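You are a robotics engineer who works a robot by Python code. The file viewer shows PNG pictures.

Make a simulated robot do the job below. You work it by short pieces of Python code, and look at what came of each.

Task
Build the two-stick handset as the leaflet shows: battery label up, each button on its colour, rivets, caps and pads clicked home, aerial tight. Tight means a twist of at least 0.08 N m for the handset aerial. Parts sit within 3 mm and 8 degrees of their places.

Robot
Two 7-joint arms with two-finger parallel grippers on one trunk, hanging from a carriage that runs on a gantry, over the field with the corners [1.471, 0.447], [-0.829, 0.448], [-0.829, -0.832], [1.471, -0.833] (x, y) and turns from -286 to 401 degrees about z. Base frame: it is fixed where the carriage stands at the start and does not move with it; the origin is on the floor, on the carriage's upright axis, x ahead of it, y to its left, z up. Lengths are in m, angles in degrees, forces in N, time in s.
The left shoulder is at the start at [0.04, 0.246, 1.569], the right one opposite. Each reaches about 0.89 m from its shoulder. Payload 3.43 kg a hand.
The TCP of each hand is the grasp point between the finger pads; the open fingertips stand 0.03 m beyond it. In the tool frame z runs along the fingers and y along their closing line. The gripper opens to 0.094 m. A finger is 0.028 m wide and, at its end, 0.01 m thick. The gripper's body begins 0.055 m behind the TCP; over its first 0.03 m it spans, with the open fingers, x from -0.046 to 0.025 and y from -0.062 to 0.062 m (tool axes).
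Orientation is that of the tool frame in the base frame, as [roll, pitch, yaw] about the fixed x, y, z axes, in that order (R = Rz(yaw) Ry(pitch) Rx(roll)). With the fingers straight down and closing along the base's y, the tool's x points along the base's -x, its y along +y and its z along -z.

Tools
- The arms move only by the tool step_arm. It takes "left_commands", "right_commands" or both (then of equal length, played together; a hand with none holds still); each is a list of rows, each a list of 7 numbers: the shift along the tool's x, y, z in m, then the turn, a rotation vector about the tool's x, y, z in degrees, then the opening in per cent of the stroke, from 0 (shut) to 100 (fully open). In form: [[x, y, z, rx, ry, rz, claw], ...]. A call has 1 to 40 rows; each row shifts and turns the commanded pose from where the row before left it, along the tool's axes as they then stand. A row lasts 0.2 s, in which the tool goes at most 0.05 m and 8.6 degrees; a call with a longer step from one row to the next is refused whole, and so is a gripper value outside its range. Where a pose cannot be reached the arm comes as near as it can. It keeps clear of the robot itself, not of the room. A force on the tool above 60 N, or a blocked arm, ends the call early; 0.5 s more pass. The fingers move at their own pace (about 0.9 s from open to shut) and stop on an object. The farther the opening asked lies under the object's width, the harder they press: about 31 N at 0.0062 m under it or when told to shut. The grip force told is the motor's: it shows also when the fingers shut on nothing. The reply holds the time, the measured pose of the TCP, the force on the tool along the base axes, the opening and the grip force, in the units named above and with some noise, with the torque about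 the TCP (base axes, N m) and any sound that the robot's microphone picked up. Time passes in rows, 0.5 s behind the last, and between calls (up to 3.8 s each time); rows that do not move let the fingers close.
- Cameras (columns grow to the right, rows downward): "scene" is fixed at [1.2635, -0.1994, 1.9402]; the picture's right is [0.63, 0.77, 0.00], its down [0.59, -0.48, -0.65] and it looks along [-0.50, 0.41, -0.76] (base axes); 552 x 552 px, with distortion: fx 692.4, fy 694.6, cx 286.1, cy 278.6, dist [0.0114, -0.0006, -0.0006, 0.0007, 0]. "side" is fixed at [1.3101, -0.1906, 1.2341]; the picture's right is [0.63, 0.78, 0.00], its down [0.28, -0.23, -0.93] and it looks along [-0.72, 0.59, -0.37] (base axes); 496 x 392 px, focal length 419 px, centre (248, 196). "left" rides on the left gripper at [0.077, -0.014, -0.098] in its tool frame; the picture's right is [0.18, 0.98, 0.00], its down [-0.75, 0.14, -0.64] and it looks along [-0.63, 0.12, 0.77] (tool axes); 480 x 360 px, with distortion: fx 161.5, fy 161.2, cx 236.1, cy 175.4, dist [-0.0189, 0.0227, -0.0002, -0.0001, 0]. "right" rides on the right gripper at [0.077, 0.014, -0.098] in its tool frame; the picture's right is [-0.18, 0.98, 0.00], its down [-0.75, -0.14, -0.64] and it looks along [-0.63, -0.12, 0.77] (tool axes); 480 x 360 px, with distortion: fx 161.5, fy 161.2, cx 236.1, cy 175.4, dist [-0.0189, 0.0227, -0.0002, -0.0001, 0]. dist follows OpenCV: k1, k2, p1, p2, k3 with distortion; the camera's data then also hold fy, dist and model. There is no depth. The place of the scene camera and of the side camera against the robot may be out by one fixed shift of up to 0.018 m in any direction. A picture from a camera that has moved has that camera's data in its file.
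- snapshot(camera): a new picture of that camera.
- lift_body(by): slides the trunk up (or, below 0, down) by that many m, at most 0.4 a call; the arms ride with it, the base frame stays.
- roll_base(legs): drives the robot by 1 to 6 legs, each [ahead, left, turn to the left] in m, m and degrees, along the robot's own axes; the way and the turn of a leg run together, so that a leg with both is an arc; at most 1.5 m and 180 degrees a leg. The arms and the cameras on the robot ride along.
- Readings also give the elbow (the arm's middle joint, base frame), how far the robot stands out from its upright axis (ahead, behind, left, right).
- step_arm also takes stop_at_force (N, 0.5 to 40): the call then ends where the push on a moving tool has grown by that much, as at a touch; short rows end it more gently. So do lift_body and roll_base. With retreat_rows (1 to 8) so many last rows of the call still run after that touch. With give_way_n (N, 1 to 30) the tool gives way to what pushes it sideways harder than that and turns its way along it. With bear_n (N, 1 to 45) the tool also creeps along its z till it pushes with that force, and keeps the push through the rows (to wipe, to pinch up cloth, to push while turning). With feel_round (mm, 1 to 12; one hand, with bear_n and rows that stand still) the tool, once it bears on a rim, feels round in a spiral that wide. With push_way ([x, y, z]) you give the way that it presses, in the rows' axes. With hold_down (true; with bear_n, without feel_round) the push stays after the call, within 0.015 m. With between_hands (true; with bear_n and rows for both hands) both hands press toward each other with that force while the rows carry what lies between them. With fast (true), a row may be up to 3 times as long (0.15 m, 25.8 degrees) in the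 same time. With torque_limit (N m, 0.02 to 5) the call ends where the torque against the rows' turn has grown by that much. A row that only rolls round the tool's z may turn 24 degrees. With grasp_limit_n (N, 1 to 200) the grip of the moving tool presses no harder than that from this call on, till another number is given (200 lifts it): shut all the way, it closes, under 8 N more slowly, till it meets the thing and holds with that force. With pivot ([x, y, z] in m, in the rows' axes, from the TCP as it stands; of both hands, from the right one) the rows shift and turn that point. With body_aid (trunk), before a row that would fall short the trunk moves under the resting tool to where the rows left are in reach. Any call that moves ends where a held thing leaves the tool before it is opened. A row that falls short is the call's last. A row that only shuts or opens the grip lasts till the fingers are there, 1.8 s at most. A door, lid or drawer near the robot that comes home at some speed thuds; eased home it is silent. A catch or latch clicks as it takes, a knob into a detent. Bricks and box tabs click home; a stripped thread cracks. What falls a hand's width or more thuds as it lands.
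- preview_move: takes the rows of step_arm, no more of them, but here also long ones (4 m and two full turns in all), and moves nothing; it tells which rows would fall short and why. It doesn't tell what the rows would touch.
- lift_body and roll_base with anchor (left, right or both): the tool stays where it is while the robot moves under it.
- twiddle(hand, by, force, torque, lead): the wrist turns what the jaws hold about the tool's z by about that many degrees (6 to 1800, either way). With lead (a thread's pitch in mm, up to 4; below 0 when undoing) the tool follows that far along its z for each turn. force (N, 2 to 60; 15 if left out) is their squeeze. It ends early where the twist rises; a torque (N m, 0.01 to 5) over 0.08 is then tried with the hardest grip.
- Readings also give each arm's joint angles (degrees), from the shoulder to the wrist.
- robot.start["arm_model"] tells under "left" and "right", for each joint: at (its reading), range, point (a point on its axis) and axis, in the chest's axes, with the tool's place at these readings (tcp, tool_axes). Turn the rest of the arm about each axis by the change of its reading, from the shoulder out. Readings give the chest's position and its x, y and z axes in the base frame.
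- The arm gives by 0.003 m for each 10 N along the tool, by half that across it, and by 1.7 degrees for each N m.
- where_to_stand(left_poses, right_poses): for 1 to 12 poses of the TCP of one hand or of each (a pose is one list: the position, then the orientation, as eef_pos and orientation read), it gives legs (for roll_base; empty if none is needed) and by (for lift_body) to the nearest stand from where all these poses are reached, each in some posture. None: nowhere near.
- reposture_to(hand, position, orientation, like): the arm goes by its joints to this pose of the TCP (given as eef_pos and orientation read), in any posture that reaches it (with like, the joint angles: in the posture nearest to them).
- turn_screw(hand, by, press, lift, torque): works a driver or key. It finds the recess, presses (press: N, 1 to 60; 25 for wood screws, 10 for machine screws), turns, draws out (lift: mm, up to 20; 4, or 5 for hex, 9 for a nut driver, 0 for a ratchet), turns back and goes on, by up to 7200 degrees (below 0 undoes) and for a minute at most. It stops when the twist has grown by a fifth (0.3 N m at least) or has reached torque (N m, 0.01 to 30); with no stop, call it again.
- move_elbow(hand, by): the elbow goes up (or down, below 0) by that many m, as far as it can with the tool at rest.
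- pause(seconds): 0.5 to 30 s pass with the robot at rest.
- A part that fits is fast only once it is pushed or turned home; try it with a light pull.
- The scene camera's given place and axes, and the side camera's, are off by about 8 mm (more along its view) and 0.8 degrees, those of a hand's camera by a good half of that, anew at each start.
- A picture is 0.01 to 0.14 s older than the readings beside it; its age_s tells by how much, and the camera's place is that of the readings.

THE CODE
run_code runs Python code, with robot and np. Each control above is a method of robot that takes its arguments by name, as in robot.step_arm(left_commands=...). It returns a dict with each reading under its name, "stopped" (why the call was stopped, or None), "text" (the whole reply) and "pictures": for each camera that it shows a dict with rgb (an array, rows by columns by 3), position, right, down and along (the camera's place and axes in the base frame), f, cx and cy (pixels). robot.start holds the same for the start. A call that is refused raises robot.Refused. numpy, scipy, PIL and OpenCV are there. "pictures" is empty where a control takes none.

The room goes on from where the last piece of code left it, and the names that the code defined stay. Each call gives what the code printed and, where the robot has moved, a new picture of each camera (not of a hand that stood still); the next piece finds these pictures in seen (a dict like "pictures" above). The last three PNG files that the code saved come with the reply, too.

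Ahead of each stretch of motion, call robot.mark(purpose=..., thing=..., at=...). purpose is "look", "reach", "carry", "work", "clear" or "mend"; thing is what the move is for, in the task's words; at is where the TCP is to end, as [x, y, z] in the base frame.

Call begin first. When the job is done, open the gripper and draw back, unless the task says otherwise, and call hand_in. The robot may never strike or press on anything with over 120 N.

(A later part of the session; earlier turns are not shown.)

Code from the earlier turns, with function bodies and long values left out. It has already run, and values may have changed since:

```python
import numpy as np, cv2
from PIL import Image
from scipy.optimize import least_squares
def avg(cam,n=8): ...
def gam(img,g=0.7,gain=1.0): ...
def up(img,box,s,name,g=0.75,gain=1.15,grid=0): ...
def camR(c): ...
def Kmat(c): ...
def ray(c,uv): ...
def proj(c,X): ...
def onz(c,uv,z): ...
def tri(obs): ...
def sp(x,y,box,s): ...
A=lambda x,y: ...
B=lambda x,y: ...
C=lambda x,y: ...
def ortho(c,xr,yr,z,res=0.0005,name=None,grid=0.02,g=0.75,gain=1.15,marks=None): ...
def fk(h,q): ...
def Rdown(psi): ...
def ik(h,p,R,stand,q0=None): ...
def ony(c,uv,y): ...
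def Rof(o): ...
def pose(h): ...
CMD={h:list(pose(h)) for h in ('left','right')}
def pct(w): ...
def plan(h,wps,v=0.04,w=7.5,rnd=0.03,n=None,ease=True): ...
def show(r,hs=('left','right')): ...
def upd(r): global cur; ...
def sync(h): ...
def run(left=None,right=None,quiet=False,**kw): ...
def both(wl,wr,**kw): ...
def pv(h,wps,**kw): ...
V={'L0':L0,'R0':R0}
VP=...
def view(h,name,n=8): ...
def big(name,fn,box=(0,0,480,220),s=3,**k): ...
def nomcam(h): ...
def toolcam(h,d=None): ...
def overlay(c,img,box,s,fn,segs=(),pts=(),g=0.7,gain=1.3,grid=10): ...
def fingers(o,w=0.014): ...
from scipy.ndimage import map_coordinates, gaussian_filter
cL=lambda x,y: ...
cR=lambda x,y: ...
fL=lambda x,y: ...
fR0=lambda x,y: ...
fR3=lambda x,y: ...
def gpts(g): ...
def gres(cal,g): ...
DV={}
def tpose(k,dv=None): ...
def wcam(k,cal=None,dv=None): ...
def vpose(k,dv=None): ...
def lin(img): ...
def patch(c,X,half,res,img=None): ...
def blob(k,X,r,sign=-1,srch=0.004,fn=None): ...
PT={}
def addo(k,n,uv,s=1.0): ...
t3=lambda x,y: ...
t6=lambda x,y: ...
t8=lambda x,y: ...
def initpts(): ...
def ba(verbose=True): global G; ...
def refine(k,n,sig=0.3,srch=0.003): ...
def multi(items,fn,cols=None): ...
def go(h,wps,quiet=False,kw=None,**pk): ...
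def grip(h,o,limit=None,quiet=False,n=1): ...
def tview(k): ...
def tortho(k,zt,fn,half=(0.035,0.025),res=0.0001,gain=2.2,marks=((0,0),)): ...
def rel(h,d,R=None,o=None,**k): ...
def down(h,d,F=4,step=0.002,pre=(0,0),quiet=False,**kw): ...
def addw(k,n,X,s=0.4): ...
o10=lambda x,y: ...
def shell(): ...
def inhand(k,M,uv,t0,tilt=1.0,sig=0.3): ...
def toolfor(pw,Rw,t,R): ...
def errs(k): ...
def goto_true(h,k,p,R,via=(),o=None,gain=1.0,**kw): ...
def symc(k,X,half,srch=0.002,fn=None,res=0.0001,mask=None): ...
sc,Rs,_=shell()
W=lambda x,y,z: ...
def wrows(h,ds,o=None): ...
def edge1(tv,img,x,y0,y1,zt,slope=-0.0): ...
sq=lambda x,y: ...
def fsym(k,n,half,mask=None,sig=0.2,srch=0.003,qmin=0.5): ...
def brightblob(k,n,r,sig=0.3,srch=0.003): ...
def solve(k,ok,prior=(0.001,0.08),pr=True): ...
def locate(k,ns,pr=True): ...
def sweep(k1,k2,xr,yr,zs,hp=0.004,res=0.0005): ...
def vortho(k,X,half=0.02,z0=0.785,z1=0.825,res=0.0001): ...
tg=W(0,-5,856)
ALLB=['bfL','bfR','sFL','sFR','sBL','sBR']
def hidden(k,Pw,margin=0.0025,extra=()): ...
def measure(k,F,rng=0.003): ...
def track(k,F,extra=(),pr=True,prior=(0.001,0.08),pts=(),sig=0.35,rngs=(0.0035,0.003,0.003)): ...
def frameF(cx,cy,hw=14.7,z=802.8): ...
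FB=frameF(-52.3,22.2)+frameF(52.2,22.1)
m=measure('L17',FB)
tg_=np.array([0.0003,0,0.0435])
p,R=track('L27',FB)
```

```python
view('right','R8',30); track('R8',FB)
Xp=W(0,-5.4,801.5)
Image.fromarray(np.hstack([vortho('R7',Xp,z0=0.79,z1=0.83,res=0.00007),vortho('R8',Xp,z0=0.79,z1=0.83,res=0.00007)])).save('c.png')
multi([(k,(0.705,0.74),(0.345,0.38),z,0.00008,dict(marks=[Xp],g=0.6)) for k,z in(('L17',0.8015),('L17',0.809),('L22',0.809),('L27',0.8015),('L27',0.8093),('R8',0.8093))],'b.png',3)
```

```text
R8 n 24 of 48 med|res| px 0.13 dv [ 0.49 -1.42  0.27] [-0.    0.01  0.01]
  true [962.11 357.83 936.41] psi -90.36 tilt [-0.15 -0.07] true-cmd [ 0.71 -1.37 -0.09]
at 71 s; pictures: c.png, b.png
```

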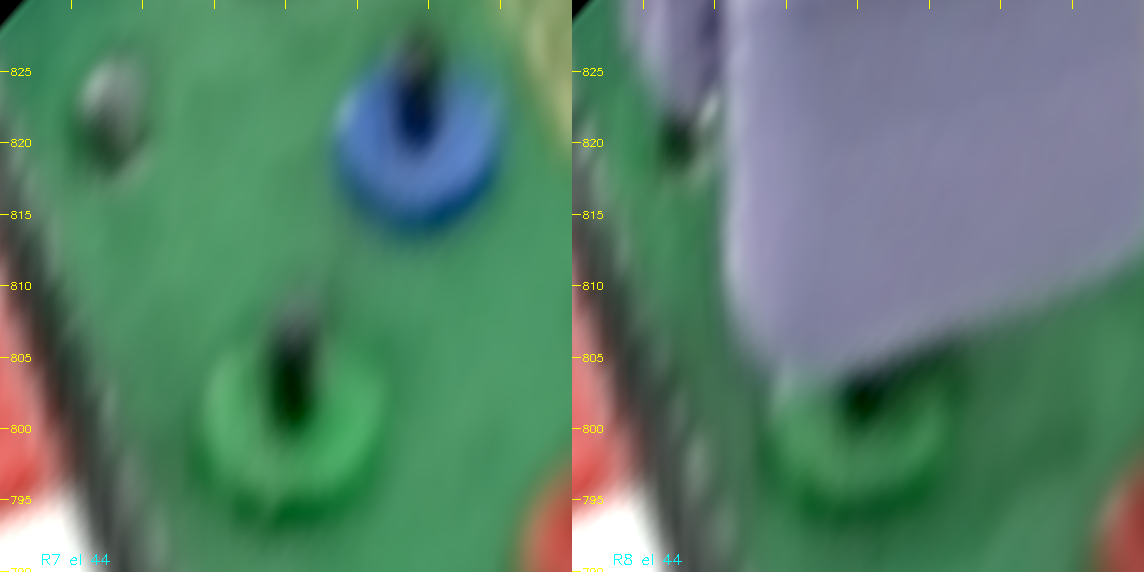

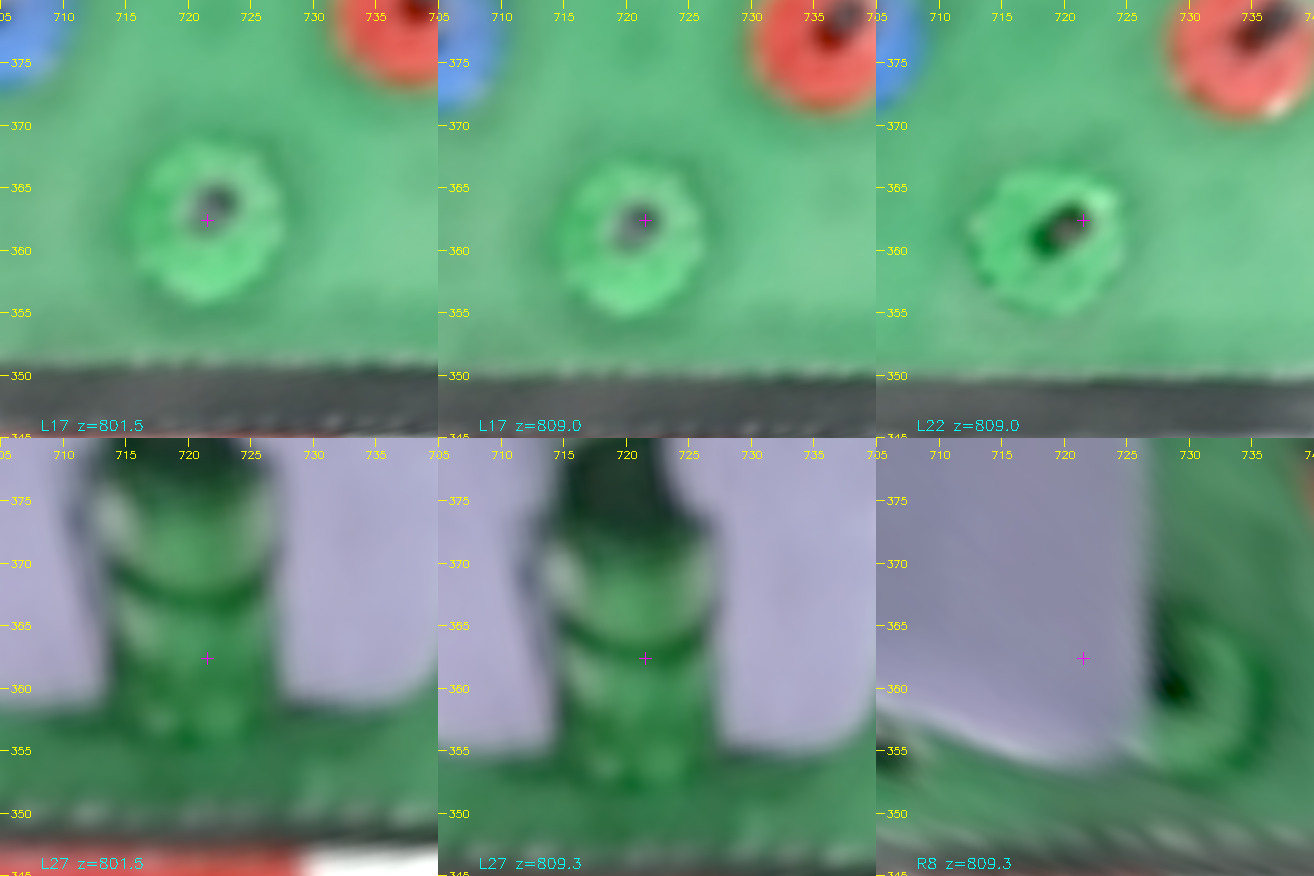

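```python
robot.mark(purpose='work',thing='green button',at=[0.7216,0.3628,0.845])
r=run(left=[[0,0,0,0,0,0,0]]*3,bear_n=6,feel_round=2,grasp_limit_n=28)
view('left','L28',16); p,R=track('L28',FB); print('button bottom - pin',np.round((p+R@tg_-W(0,-5.4,801.5))*1000,2))
tortho('L28',0.0225,'a.png',half=(0.02,0.025),res=0.00006,gain=3)
```

```text
t 74.1 stopped stopped in row 3 (left hand): it sank and bears again, or is held from two sides; the commanded pose is now the measured one
left pos [0.7204, 0.364, 0.8457] ori [180.0, -0.1, -89.8] F [-0.3, -0.4, 0.7] M [-0.02, 0.0, 0.03] open 0.0107 gf 31.4 q [-1.0, 0.6, -63.7, 88.8, 16.2, -87.7, 47.9]
  > left joints allow a turn about the tool's z of: [360.0, -100.0]
  > the left tool went since the first touch: [-0.0014, -0.0009, -0.0071]
  > stopped in row 3 (left hand): it sank and bears again, or is held from two sides; the commanded pose is now the measured one
  meas-cmd mm [0. 0. 0.] deg [0. 0. 0.]
L28 n 23 of 48 med|res| px 0.14 dv [ 0.57 -1.85  0.58] [ 0.01 -0.04  0.04]
  true [721.46 361.77 845.66] psi -89.77 tilt [ 0.05 -0.  ] true-cmd [ 1.06 -2.23 -0.04]
button bottom - pin [-0.1  -0.94  0.66]
at 74 s; pictures: scene, left, side, a.png
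```

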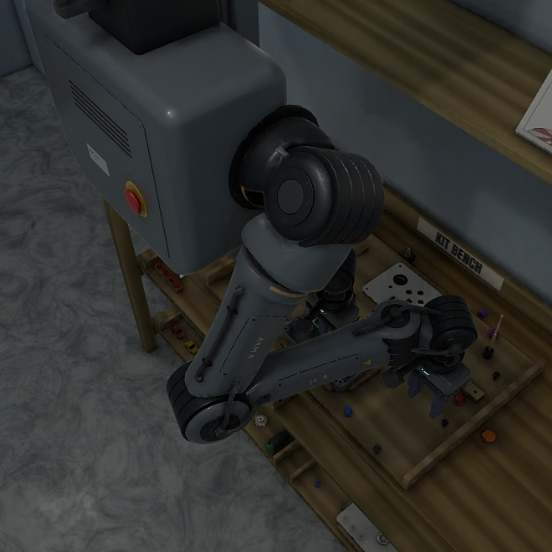

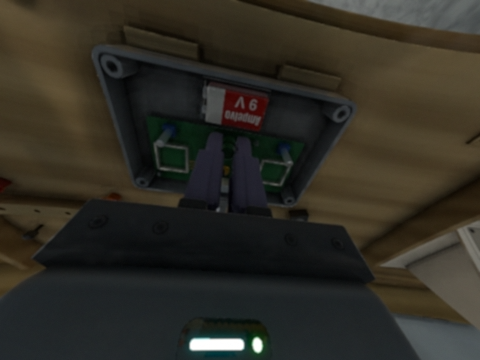

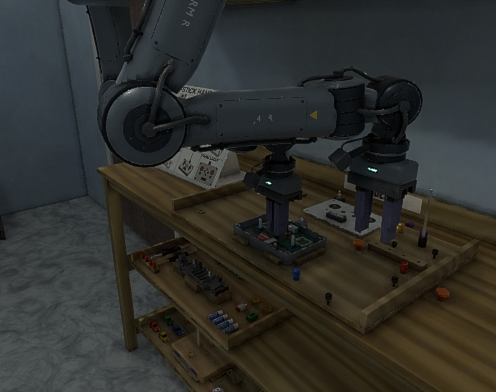

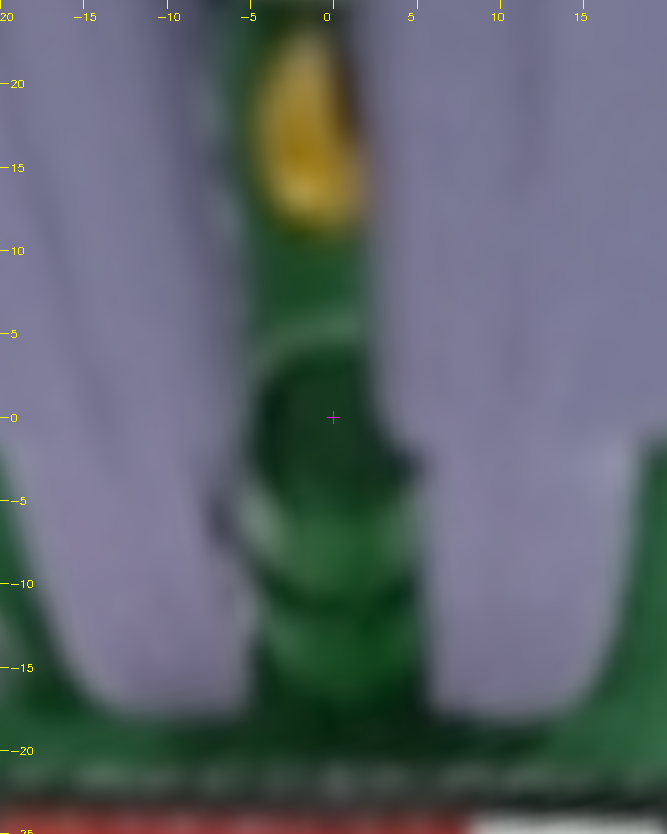

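```python
robot.mark(purpose='clear',thing='green button',at=[0.7215,0.362,0.88])
grip('left',pct(0.018),quiet=True)
robot.mark(purpose='reach',thing='blue button',at=[0.8523,0.2975,0.856])
p=CMD['left'][0]
rl,rr=both([((p[0],p[1],0.89),None,None),((0.53,0.45,0.89),Rdown(-74),pct(0.04))],[((0.87,0.305,0.90),Rdown(-90),pct(0.024)),((0.8523,0.2975,0.858),Rdown(-90),None)],rnd=0.02)
t=robot.preview_move(left_commands=rl,right_commands=rr)['text']; print(t)
if t.startswith('every'):
    run(rl,rr); view('right','R9',16); view('left','L29',16)
    big('R9','a.png',gain=1.8); big('L29','b.png',gain=1.8)
    track('R9',FB); locate('R9',['sFR','sBR','sFL'])
    multi([('R9',(0.835,0.875),(0.272,0.307),0.811,0.00007,dict(marks=[(0.8523,0.2915)]))],'c.png')
```

```text
every row is in reach
t 77.4 stopped None
left pos [0.5288, 0.4499, 0.8887] ori [180.0, 0.2, -74.2] F [0.4, 0.8, 1.0] M [-0.03, 0.0, 0.01] open 0.04 gf 0.0 q [-11.3, 9.3, -33.2, 108.6, 18.0, -94.1, 32.4]
right pos [0.8505, 0.2968, 0.8565] ori [179.7, 0.4, -90.0] F [-0.1, -0.3, 0.0] M [-0.01, -0.04, -0.01] open 0.0242 gf 0.0 q [-45.7, 3.7, -10.0, 122.3, 18.1, -75.6, -8.2]
  > left joints allow a turn about the tool's z of: [270.0, -180.0]
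  > right joints allow a turn about the tool's z of: [60.0, -290.0]
  meas-cmd mm [-1.2 -0.1 -1.3] deg [ 0.19  0.05 -0.2 ]
  meas-cmd mm [-1.8 -0.7 -1.5] deg [0.4 0.3 0. ]
R9 n 34 of 48 med|res| px 0.16 dv [ 1.91 -1.3  -1.23] [-0.01  0.   -0.  ]
  true [852.59 295.08 855.8 ] psi -90.03 tilt [-0.33  0.33] true-cmd [ 0.29 -2.42 -2.2 ]
R9 {'sFR': [-0.34, 0.06], 'sBR': [0.76, 1.06], 'sFL': [-0.1, -0.36]} dv [ 0.95 -0.13 -0.21] [ 0.02 -0.04  0.04]
  true [851.63 296.26 856.82] tip [851.48 296.44 826.82] psi -89.98 true-cmd [-0.67 -1.24 -1.18]
at 77 s; pictures: scene, right, left, side, a.png, b.png, c.png
```

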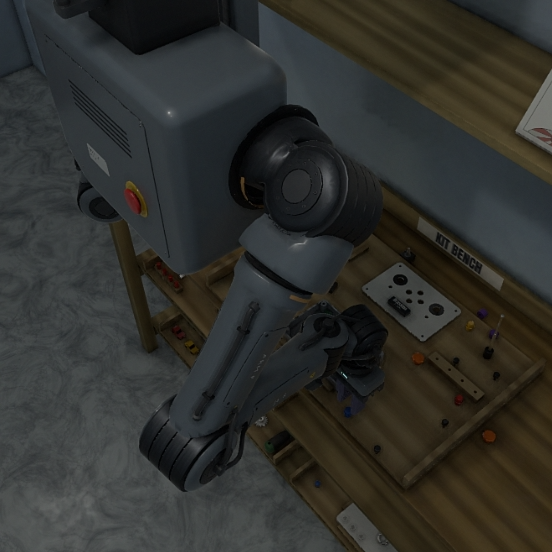

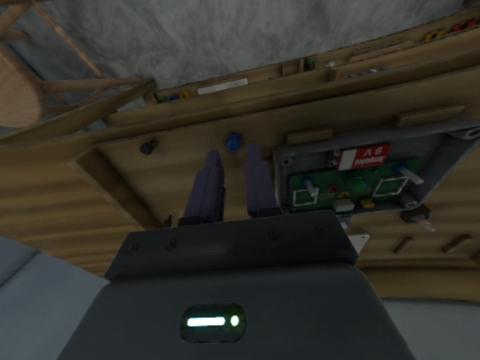

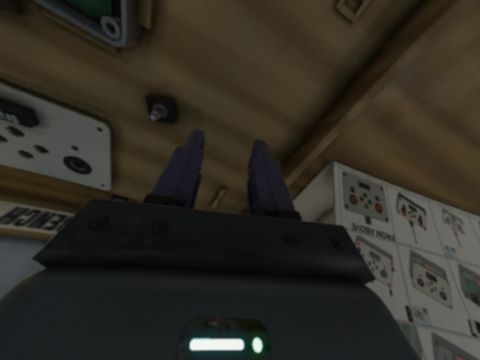

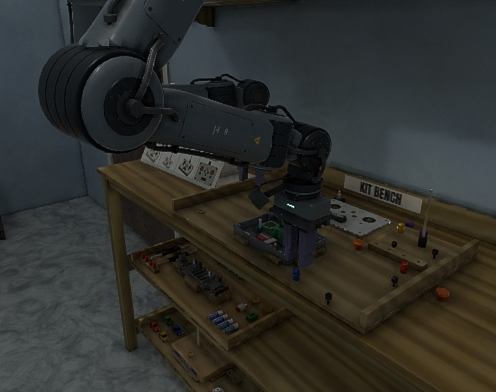

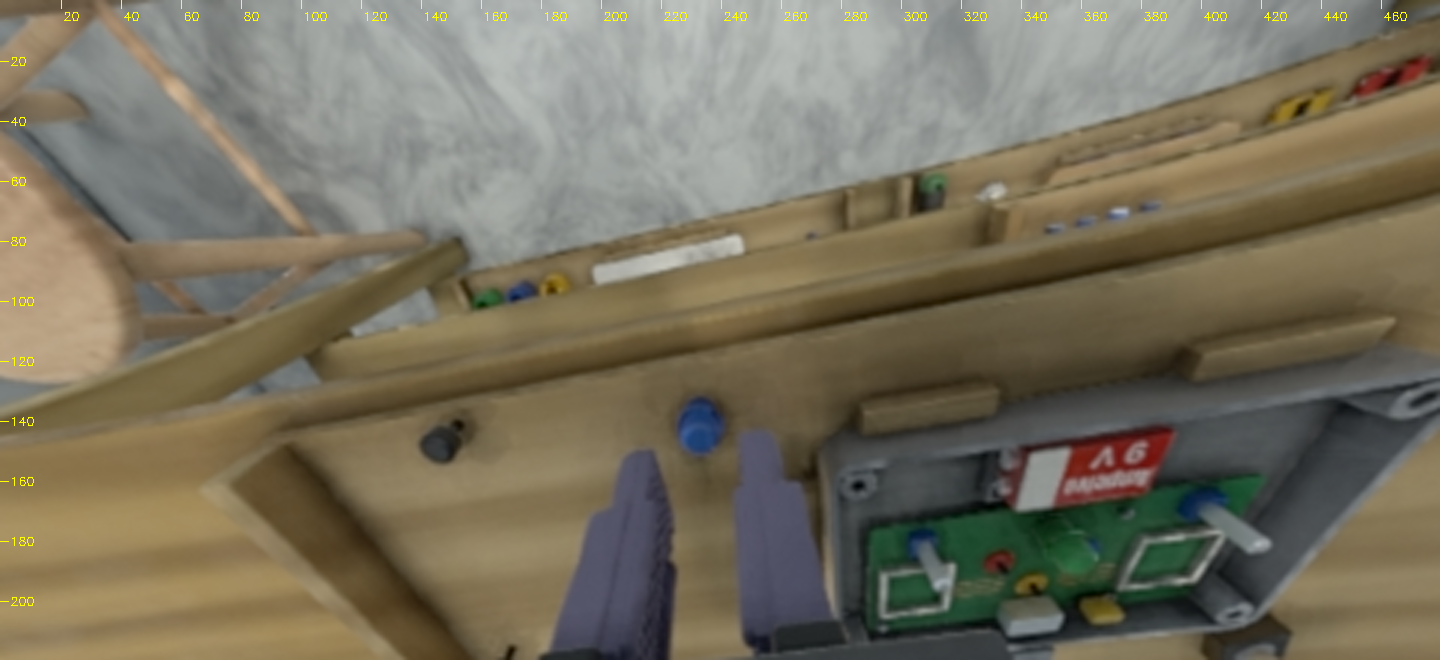

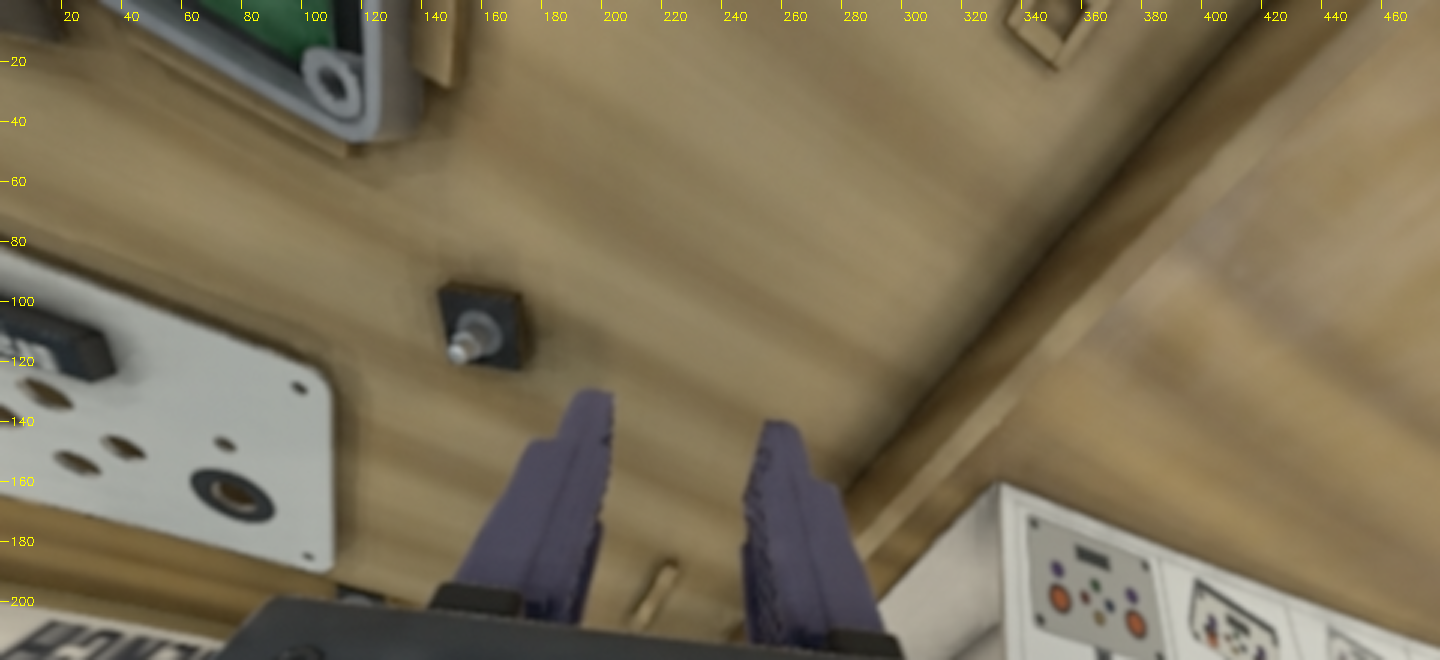

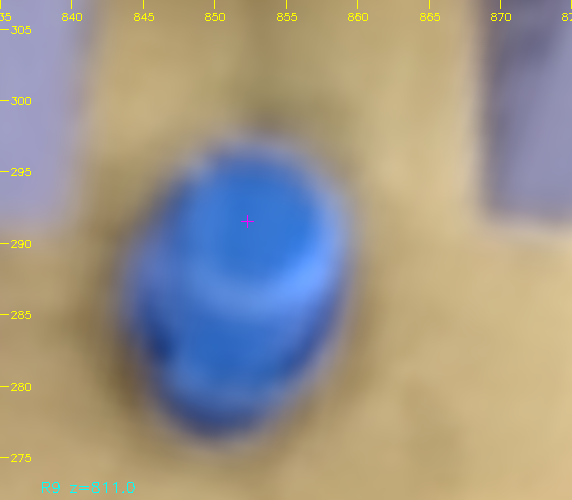

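```python
FB=frameF(-52.3,22.2,z=801.8)+frameF(52.2,22.1,z=801.8)
for k in('L17','L26','L28','R7','R9'): track(k,FB)
rel('right',(0.0007,0.0012,-0.0228),Rof([180.2,-0.2,-90]),pct(0.020),v=0.012)
view('right','R10',16); track('R10',FB); locate('R10',['sFR','sFL'])
tortho('R10',0.023,'a.png',half=(0.02,0.025),res=0.00006,gain=3,marks=((0,-0.006),))
```

```text
L17 n 44 of 48 med|res| px 0.18 dv [ 0.67 -0.3   0.1 ] [ 0.01 -0.03  0.05]
  true [691.89 406.4  857.26] psi -89.72 tilt [-0.12 -0.3 ] true-cmd [ 0.39  0.4  -0.74]
L26 n 22 of 48 med|res| px 0.10 dv [ 0.07 -1.27 -1.54] [ 0.   -0.03  0.04]
  true [722.03 360.55 855.69] psi -89.84 tilt [-0.21 -0.07] true-cmd [ 0.93 -1.75 -0.31]
L28 n 23 of 48 med|res| px 0.16 dv [ 0.57 -1.87 -0.38] [ 0.01 -0.04  0.04]
  true [721.46 361.74 844.71] psi -89.77 tilt [ 0.05 -0.01] true-cmd [ 1.06 -2.26 -0.99]
R7 n 38 of 48 med|res| px 0.16 dv [ 0.36 -1.32 -0.58] [ 0.   -0.07  0.04]
  true [962.08 358.03 935.56] psi -90.32 tilt [-0.07 -0.07] true-cmd [ 0.68 -1.17 -0.94]
R9 n 11 of 48 med|res| px 0.09 dv [2.6  0.   0.22] [-0.    0.   -0.01]
  true [853.29 296.38 857.25] psi -90.04 tilt [-0.33  0.33] true-cmd [ 0.99 -1.12 -0.75]
t 78.7 stopped None
right pos [0.8515, 0.2971, 0.8344] ori [-179.8, -0.1, -90.0] F [-0.1, -0.5, -1.3] M [0.01, -0.02, 0.0] open 0.0203 gf 0.1 q [-44.1, 2.3, -9.0, 117.8, 17.0, -73.2, -8.4]
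  > right joints allow a turn about the tool's z of: [40.0, -300.0]
  meas-cmd mm [-1.5 -1.6 -0.8] deg [ 0.1 -0.   0. ]
numpy/_core/fromnumeric.py:3860: RuntimeWarning: Mean of empty slice.
  return _methods._mean(a, axis=axis, dtype=dtype,
numpy/_core/_methods.py:144: RuntimeWarning: invalid value encountered in scalar divide
  ret = ret.dtype.type(ret / rcount)
R10 n 0 of 48 med|res| px nan dv [0. 0. 0.] [0. 0. 0.]
  true [851.27 297.43 834.43] psi -90.06 tilt [ 0.21 -0.07] true-cmd [-1.73 -1.27 -0.77]
code14:34: RuntimeWarning: invalid value encountered in scalar divide
  dj=0.5*(d[i,j-1]-d[i,j+1])/(d[i,j-1]-2*d[i,j]+d[i,j+1]); di=0.5*(d[i-1,j]-d[i+1,j])/(d[i-1,j]-2*d[i,j]+d[i+1,j])
R10 {'sFR': [-0.13, -0.02]} dv [ 1.18 -0.07 -0.31] [-0. -0. -0.]
  true [852.45 297.36 834.12] tip [852.56 297.32 804.12] psi -90.06 true-cmd [-0.55 -1.34 -1.08]
at 79 s; pictures: scene, right, side, a.png
```

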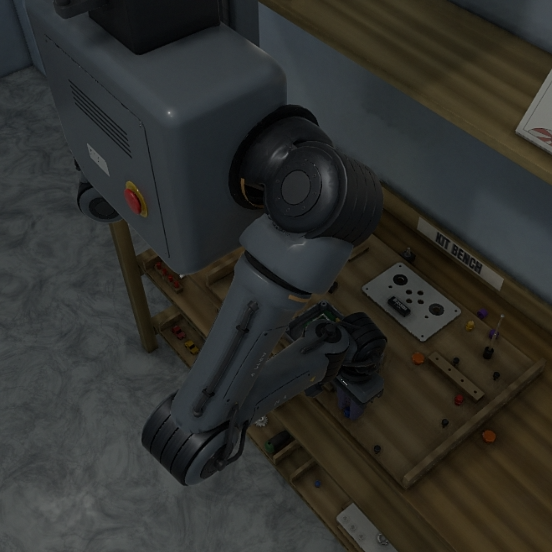

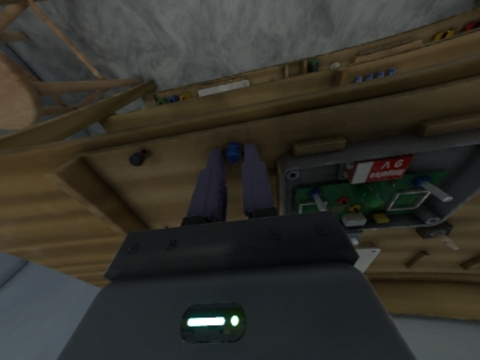

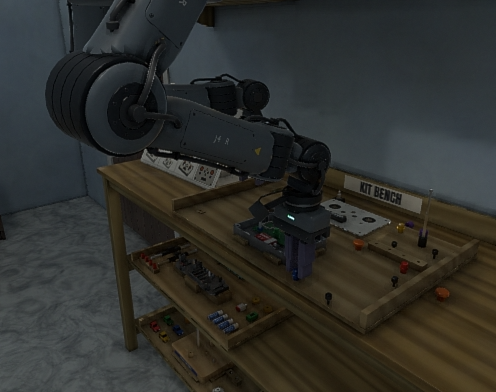

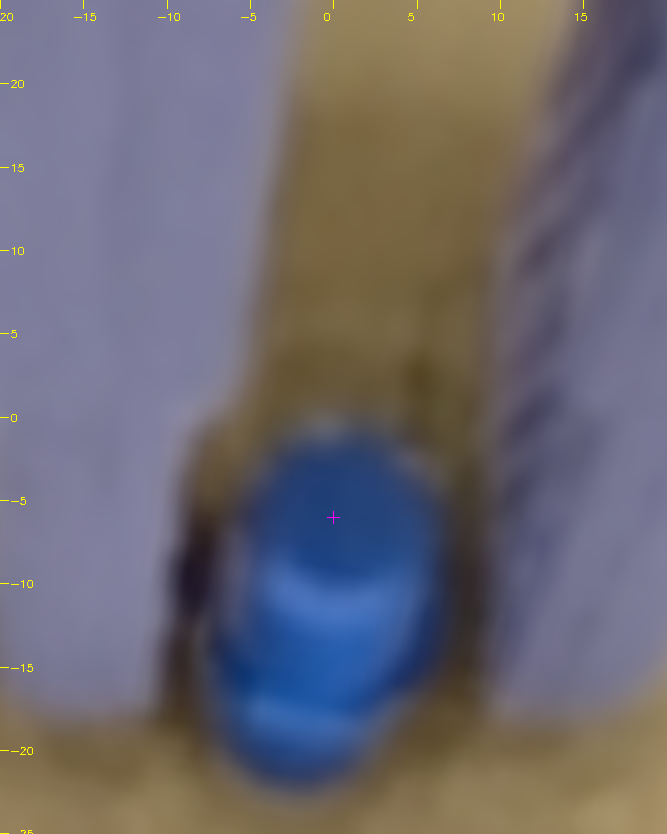

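```python
grip('right',0,28)
robot.mark(purpose='carry',thing='blue button',at=[0.7046,0.3853,0.845])
p=CMD['right'][0]; tg=W(-17,12+5.3,857)
go('right',[((p[0],p[1],0.885),None,None),((tg[0]+0.008,tg[1]-0.004,0.885),Rdown(-90),None),(tg+[0.0003,0.0008,0.0005],Rdown(-90),None)],rnd=0.012,v=0.03)
view('right','R11',16); locate('R11',['sFL','sFR','sBL','sBR']); track('R11',FB)
tortho('R11',0.023,'a.png',half=(0.02,0.028),res=0.00006,gain=3,marks=((0,-0.006),))
multi([('R11',(0.625,0.82),(0.305,0.435),0.8018,0.00018,dict(marks=[W(0,-5,807),W(17,12,807),W(-17,12,807),PT['bfL'],PT['bfR']]))],'b.png')
```

```text
t 79.5 stopped None
right pos [0.8515, 0.2971, 0.8344] ori [-179.8, -0.1, -90.0] F [0.0, 0.3, 1.1] M [-0.02, -0.03, 0.02] open 0.0109 gf 31.6 q [-44.1, 2.3, -9.0, 117.8, 17.0, -73.2, -8.4]
  > right joints allow a turn about the tool's z of: [40.0, -300.0]
  meas-cmd mm [-1.5 -1.6 -0.8] deg [ 0.1 -0.   0. ]
t 81.8 stopped None
right pos [0.7053, 0.3859, 0.8574] ori [180.0, 0.2, -90.1] F [-0.8, -0.9, -0.1] M [0.01, 0.01, -0.01] open 0.0109 gf 30.9 q [-14.3, 13.5, -44.7, 107.8, 26.5, -87.9, 19.7]
  > right joints allow a turn about the tool's z of: [200.0, -280.0]
  meas-cmd mm [ 0.4  0.  -0.1] deg [ 0.2 -0.  -0.1]
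R11 {'sFL': [0.04, -0.04], 'sFR': [-0.06, -0.01], 'sBL': [-0.08, -0.06], 'sBR': [0.13, 0.04]} dv [-0.14 -0.83 -0.04] [-0.01 -0.    0.01]
  true [704.71 384.94 857.9 ] tip [704.69 385.01 827.9 ] psi -90.05 true-cmd [-0.15 -0.93  0.4 ]
R11 n 44 of 48 med|res| px 0.17 dv [-0.24 -1.87 -0.74] [0.01 0.01 0.01]
  true [704.61 383.9  857.21] psi -90.05 tilt [-0.05  0.16] true-cmd [-0.25 -1.97 -0.29]
at 82 s; pictures: scene, right, side, a.png, b.png
```

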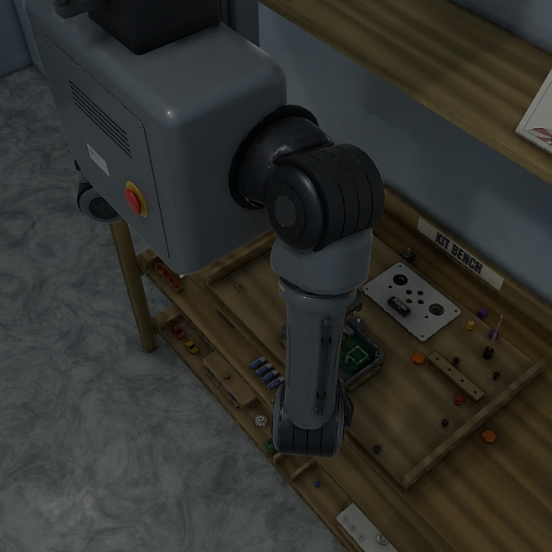

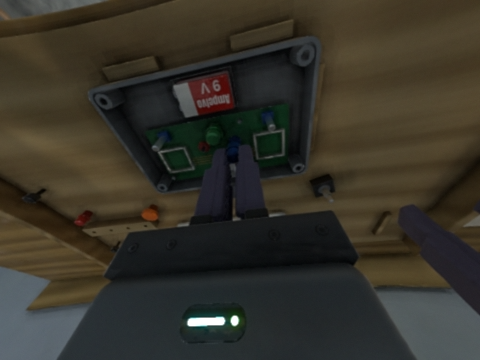

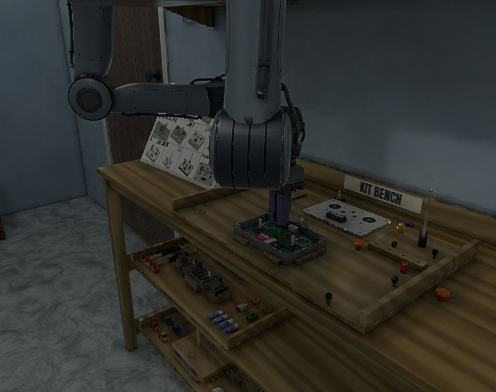

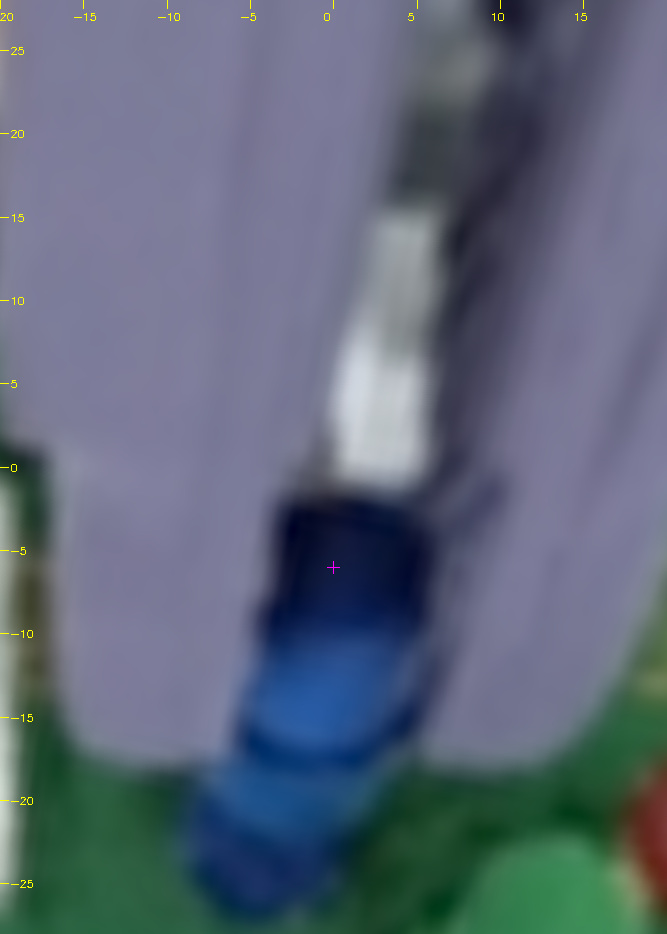

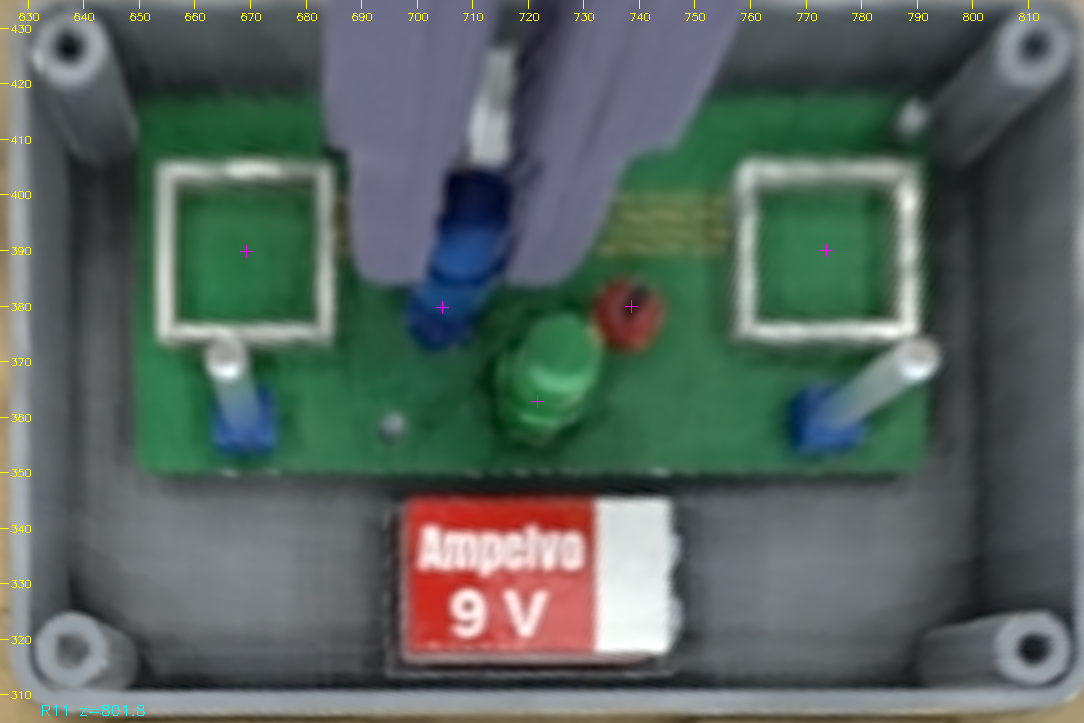

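```python
run(right=wrows('right',[(-0.0001,0.0004,-0.002)]+[(0,0,-0.0015)]*9),stop_at_force=3)
view('right','R12',16); p,R=locate('R12',['sFL','sFR','sBL','sBR']); tb_=np.array([0.0056,0,0.0436]); print('button bottom - pin',np.round((p+R@tb_-W(-17,12,801.5))*1000,2))
```

```text
t 83.2 stopped stopped in row 5 (right hand): the force on the tool changed by as much as was asked; the commanded pose now lies on the row's line, as far along as the tool got
right pos [0.7055, 0.3856, 0.853] ori [180.0, 0.2, -90.1] F [-0.2, -0.4, 0.1] M [-0.02, -0.01, 0.02] open 0.0109 gf 30.9 q [-14.6, 13.1, -44.3, 107.0, 26.3, -87.1, 19.4]
  > right joints allow a turn about the tool's z of: [200.0, -280.0]
  > stopped in row 5 (right hand): the force on the tool changed by as much as was asked; the commanded pose now lies on the row's line, as far along as the tool got
  meas-cmd mm [0. 0. 0.] deg [0. 0. 0.]
R12 {'sFL': [-0.17, -0.03], 'sFR': [-0.1, 0.06], 'sBL': [0.17, -0.16], 'sBR': [0.13, -0.06]} dv [ 0.68 -1.31 -0.64] [-0.01 -0.01  0.03]
  true [704.94 384.5  852.95] tip [704.93 384.58 822.95] psi -90.09 true-cmd [-0.56 -1.1  -0.05]
button bottom - pin [ 0.34 -0.76  7.84]
at 83 s; pictures: scene, right, side
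```

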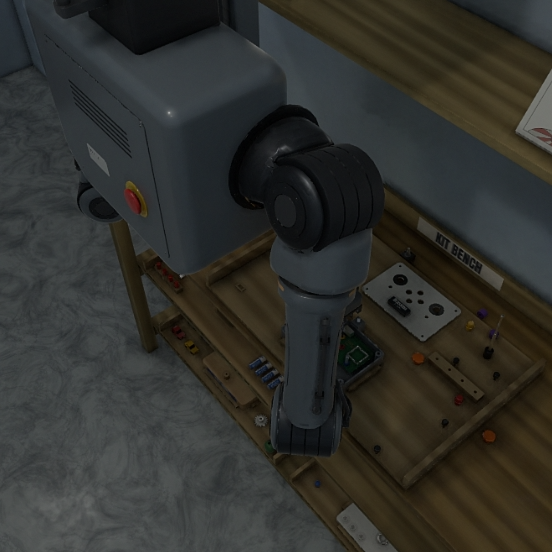

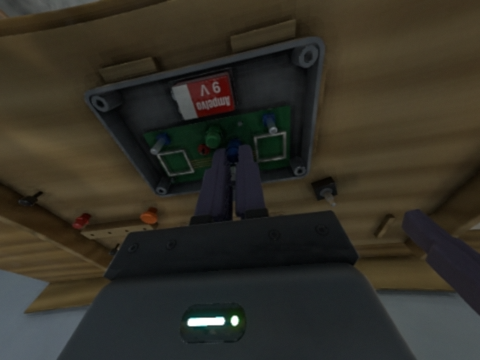

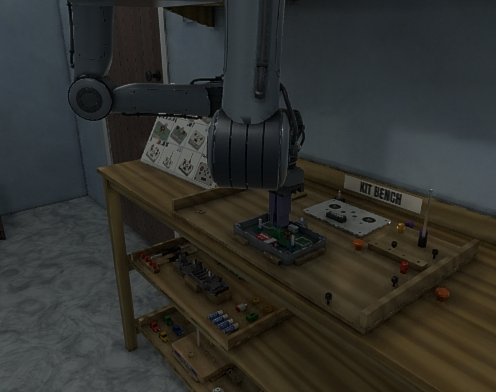

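```python
robot.mark(purpose='work',thing='blue button',at=[0.7046,0.3853,0.8455])
r=run(right=[[0,0,0,0,0,0,0]]*3,bear_n=6,feel_round=2)
view('right','R13',16); p,R=locate('R13',['sFL','sFR','sBL','sBR']); print('button bottom - pin',np.round((p+R@tb_-W(-17,12,801.5))*1000,2))
tortho('R13',0.023,'a.png',half=(0.02,0.028),res=0.00008,gain=3,marks=((0,-0.006),))
```

```text
t 86.5 stopped stopped in row 3 (right hand): it sank and bears again, or is held from two sides; the commanded pose is now the measured one
right pos [0.7051, 0.388, 0.8446] ori [179.9, 0.0, -90.0] F [0.8, 0.0, -0.3] M [0.01, 0.02, -0.03] open 0.0109 gf 31.1 q [-15.0, 12.0, -43.2, 105.5, 25.7, -86.1, 18.6]
  > right joints allow a turn about the tool's z of: [210.0, -290.0]
  > the right tool went since the first touch: [-0.0003, 0.0015, -0.0071]
  > stopped in row 3 (right hand): it sank and bears again, or is held from two sides; the commanded pose is now the measured one
  meas-cmd mm [0. 0. 0.] deg [0. 0. 0.]
R13 {'sFL': [0.05, -0.03], 'sFR': [-0.03, -0.08], 'sBL': [-0.12, -0.03], 'sBR': [0.02, 0.14]} dv [ 0.2  -0.97  0.3 ] [-0.   -0.01 -0.01]
  true [704.5  386.02 845.64] tip [704.44 385.98 815.64] psi -90.08 true-cmd [-0.6  -1.98  1.04]
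button bottom - pin [-0.16  0.59  0.55]
at 87 s; pictures: scene, right, side, a.png
```

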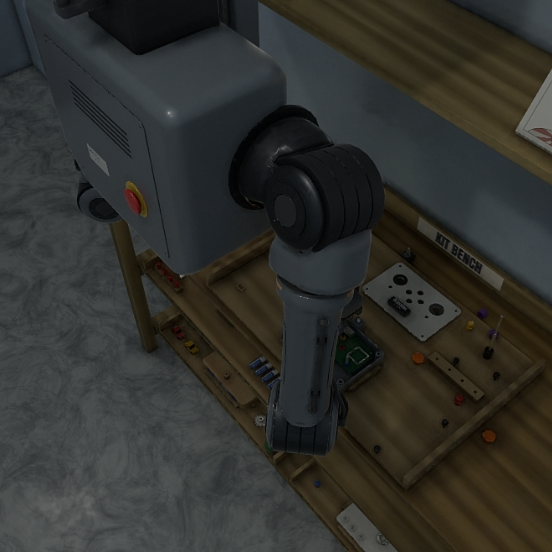

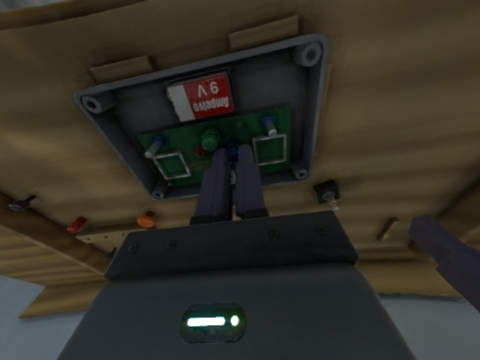

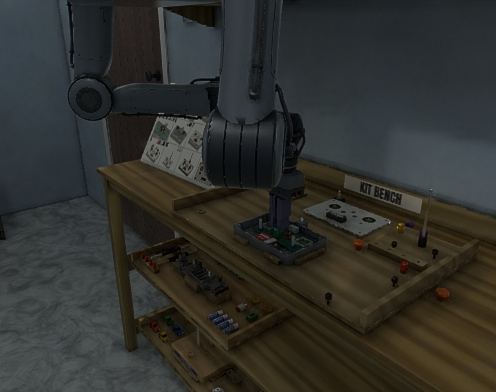

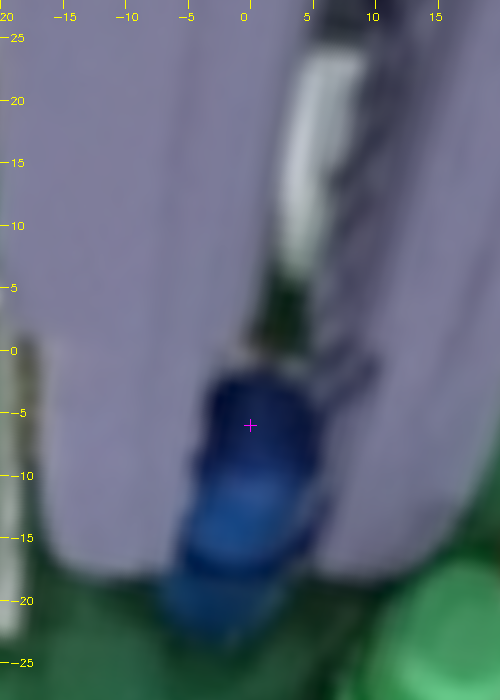

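```python
multi([(k,(0.83,1.07),(0.39,0.69),0.811,0.00045,dict(grid=0.02)) for k in('S0','R2')],'b.png',2)
def cblob(k,X,r,col,srch=0.006):
    uv,Y,q=blob(k,np.array(X),r,+1,srch=srch,fn=col); return np.round(Y*1000,1)
redf=lambda im:im[...,0]-im[...,1]
print([cblob(k,(0.963,0.468,0.811),0.005,redf) for k in('S0','R2','R3')])
robot.mark(purpose='clear',thing='blue button',at=[0.7046,0.386,0.885])
grip('right',pct(0.018),quiet=True)
robot.mark(purpose='reach',thing='red button',at=[0.962,0.475,0.858])
p=CMD['right'][0]
go('right',[((p[0],p[1],0.885),None,None),((0.95,0.470,0.885),Rdown(-90),pct(0.024)),((0.962,0.475,0.858),Rdown(-90),None)],rnd=0.015)
view('right','R14',16); locate('R14',['k1','k4','lFR','sBR'])
big('R14','a.png',gain=1.8)
multi([('R14',(0.945,0.98),(0.45,0.485),0.811,0.00007)],'c.png')
```

```text
[array([966.2, 467. , 811. ]), array([965.5, 465.5, 811. ]), array([966.3, 465.4, 811. ])]
t 89.9 stopped None
right pos [0.9618, 0.4731, 0.8587] ori [179.9, -0.1, -89.9] F [-0.3, 0.4, 0.1] M [-0.04, -0.02, -0.01] open 0.0239 gf 0.0 q [-13.7, -3.0, 11.8, 103.5, 14.4, -89.5, -26.9]
  > right joints allow a turn about the tool's z of: [250.0, -220.0]
  meas-cmd mm [-0.2 -1.9  0.7] deg [-0.1  0.1  0.1]
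R14 {'k1': [-0.19, 0.27], 'k4': [0.4, 0.16], 'lFR': [-0.67, 0.27], 'sBR': [0.02, -0.26]} dv [0.99 0.14 1.56] [ 0.   -0.    0.01]
  true [962.07 472.62 860.05] tip [962.04 472.54 830.05] psi -89.96 true-cmd [ 0.07 -2.38  2.05]
at 90 s; pictures: scene, right, side, b.png, a.png, c.png
```

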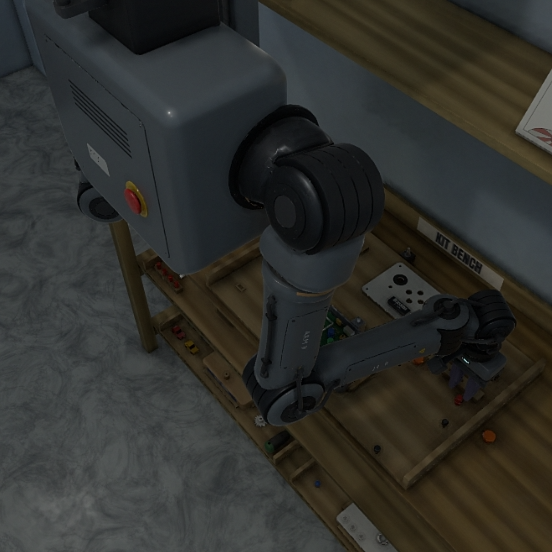

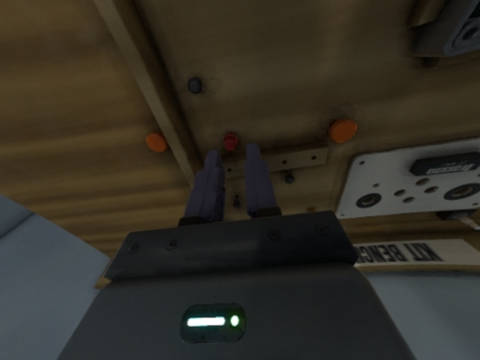

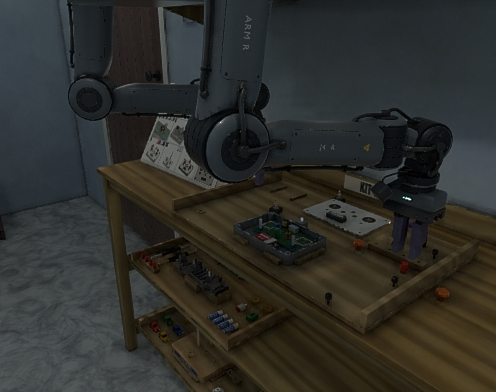

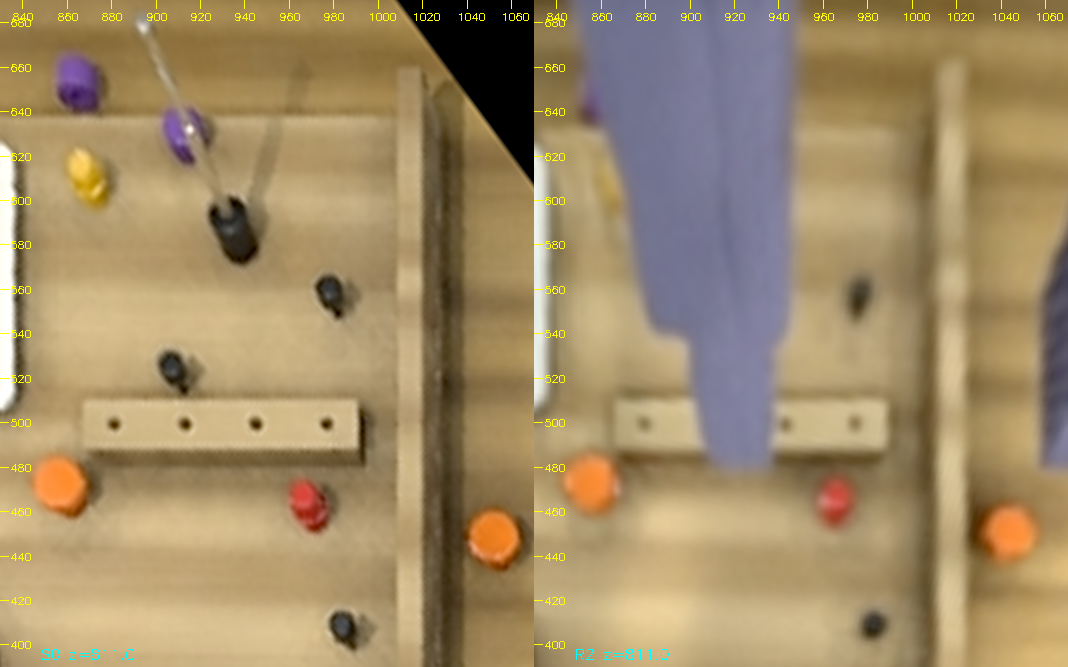

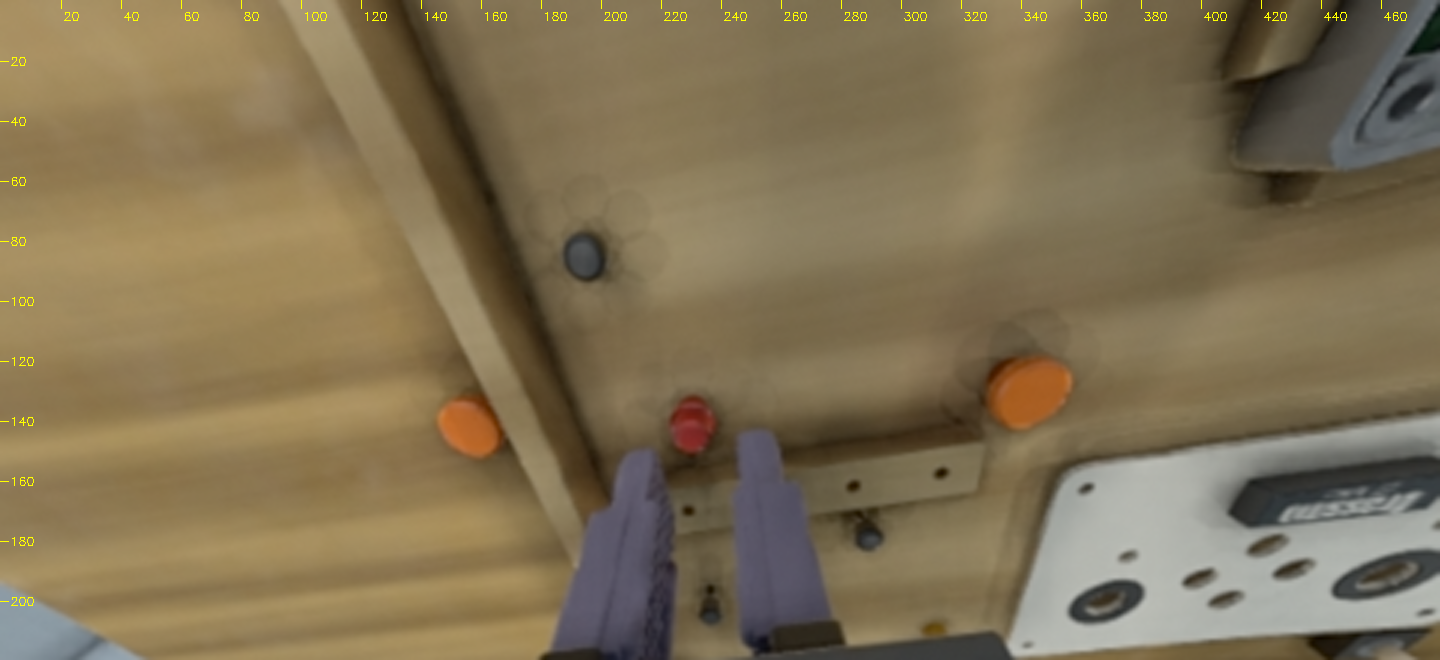

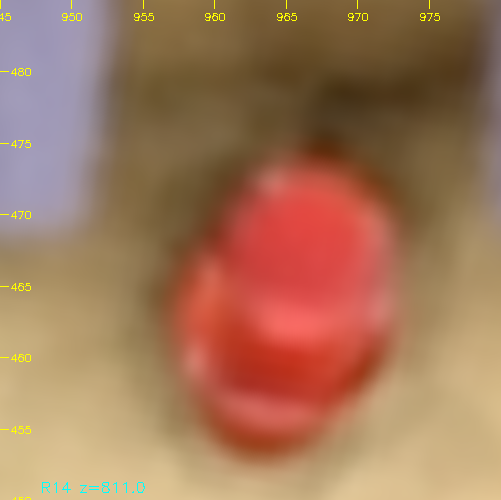

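```python
rel('right',(0.0041,0.0013,-0.0256),Rdown(-90),pct(0.020),v=0.012)
view('right','R15',16); locate('R15',['k1','k4','lFR'])
tortho('R15',0.023,'a.png',half=(0.02,0.025),res=0.00006,gain=3,marks=((0,-0.006),))
```

```text
t 91.1 stopped None
right pos [0.9653, 0.4742, 0.8343] ori [179.9, -0.1, -89.9] F [0.7, 0.2, 0.6] M [-0.03, -0.04, 0.0] open 0.0203 gf 0.1 q [-12.3, -4.0, 13.6, 98.6, 13.5, -85.7, -27.9]
  > right joints allow a turn about the tool's z of: [130.0, -270.0]
  meas-cmd mm [-0.8 -2.1  1.9] deg [-0.1  0.1  0.1]
R15 {'k1': [-0.11, 0.13], 'k4': [0.08, -0.19], 'lFR': [-0.06, 0.02]} dv [ 0.69  0.28 -0.85] [-0.   -0.   -0.01]
  true [966.06 475.56 833.82] tip [966.02 475.51 803.82] psi -89.93 true-cmd [-0.04 -0.74  1.42]
at 91 s; pictures: scene, right, side, a.png
```

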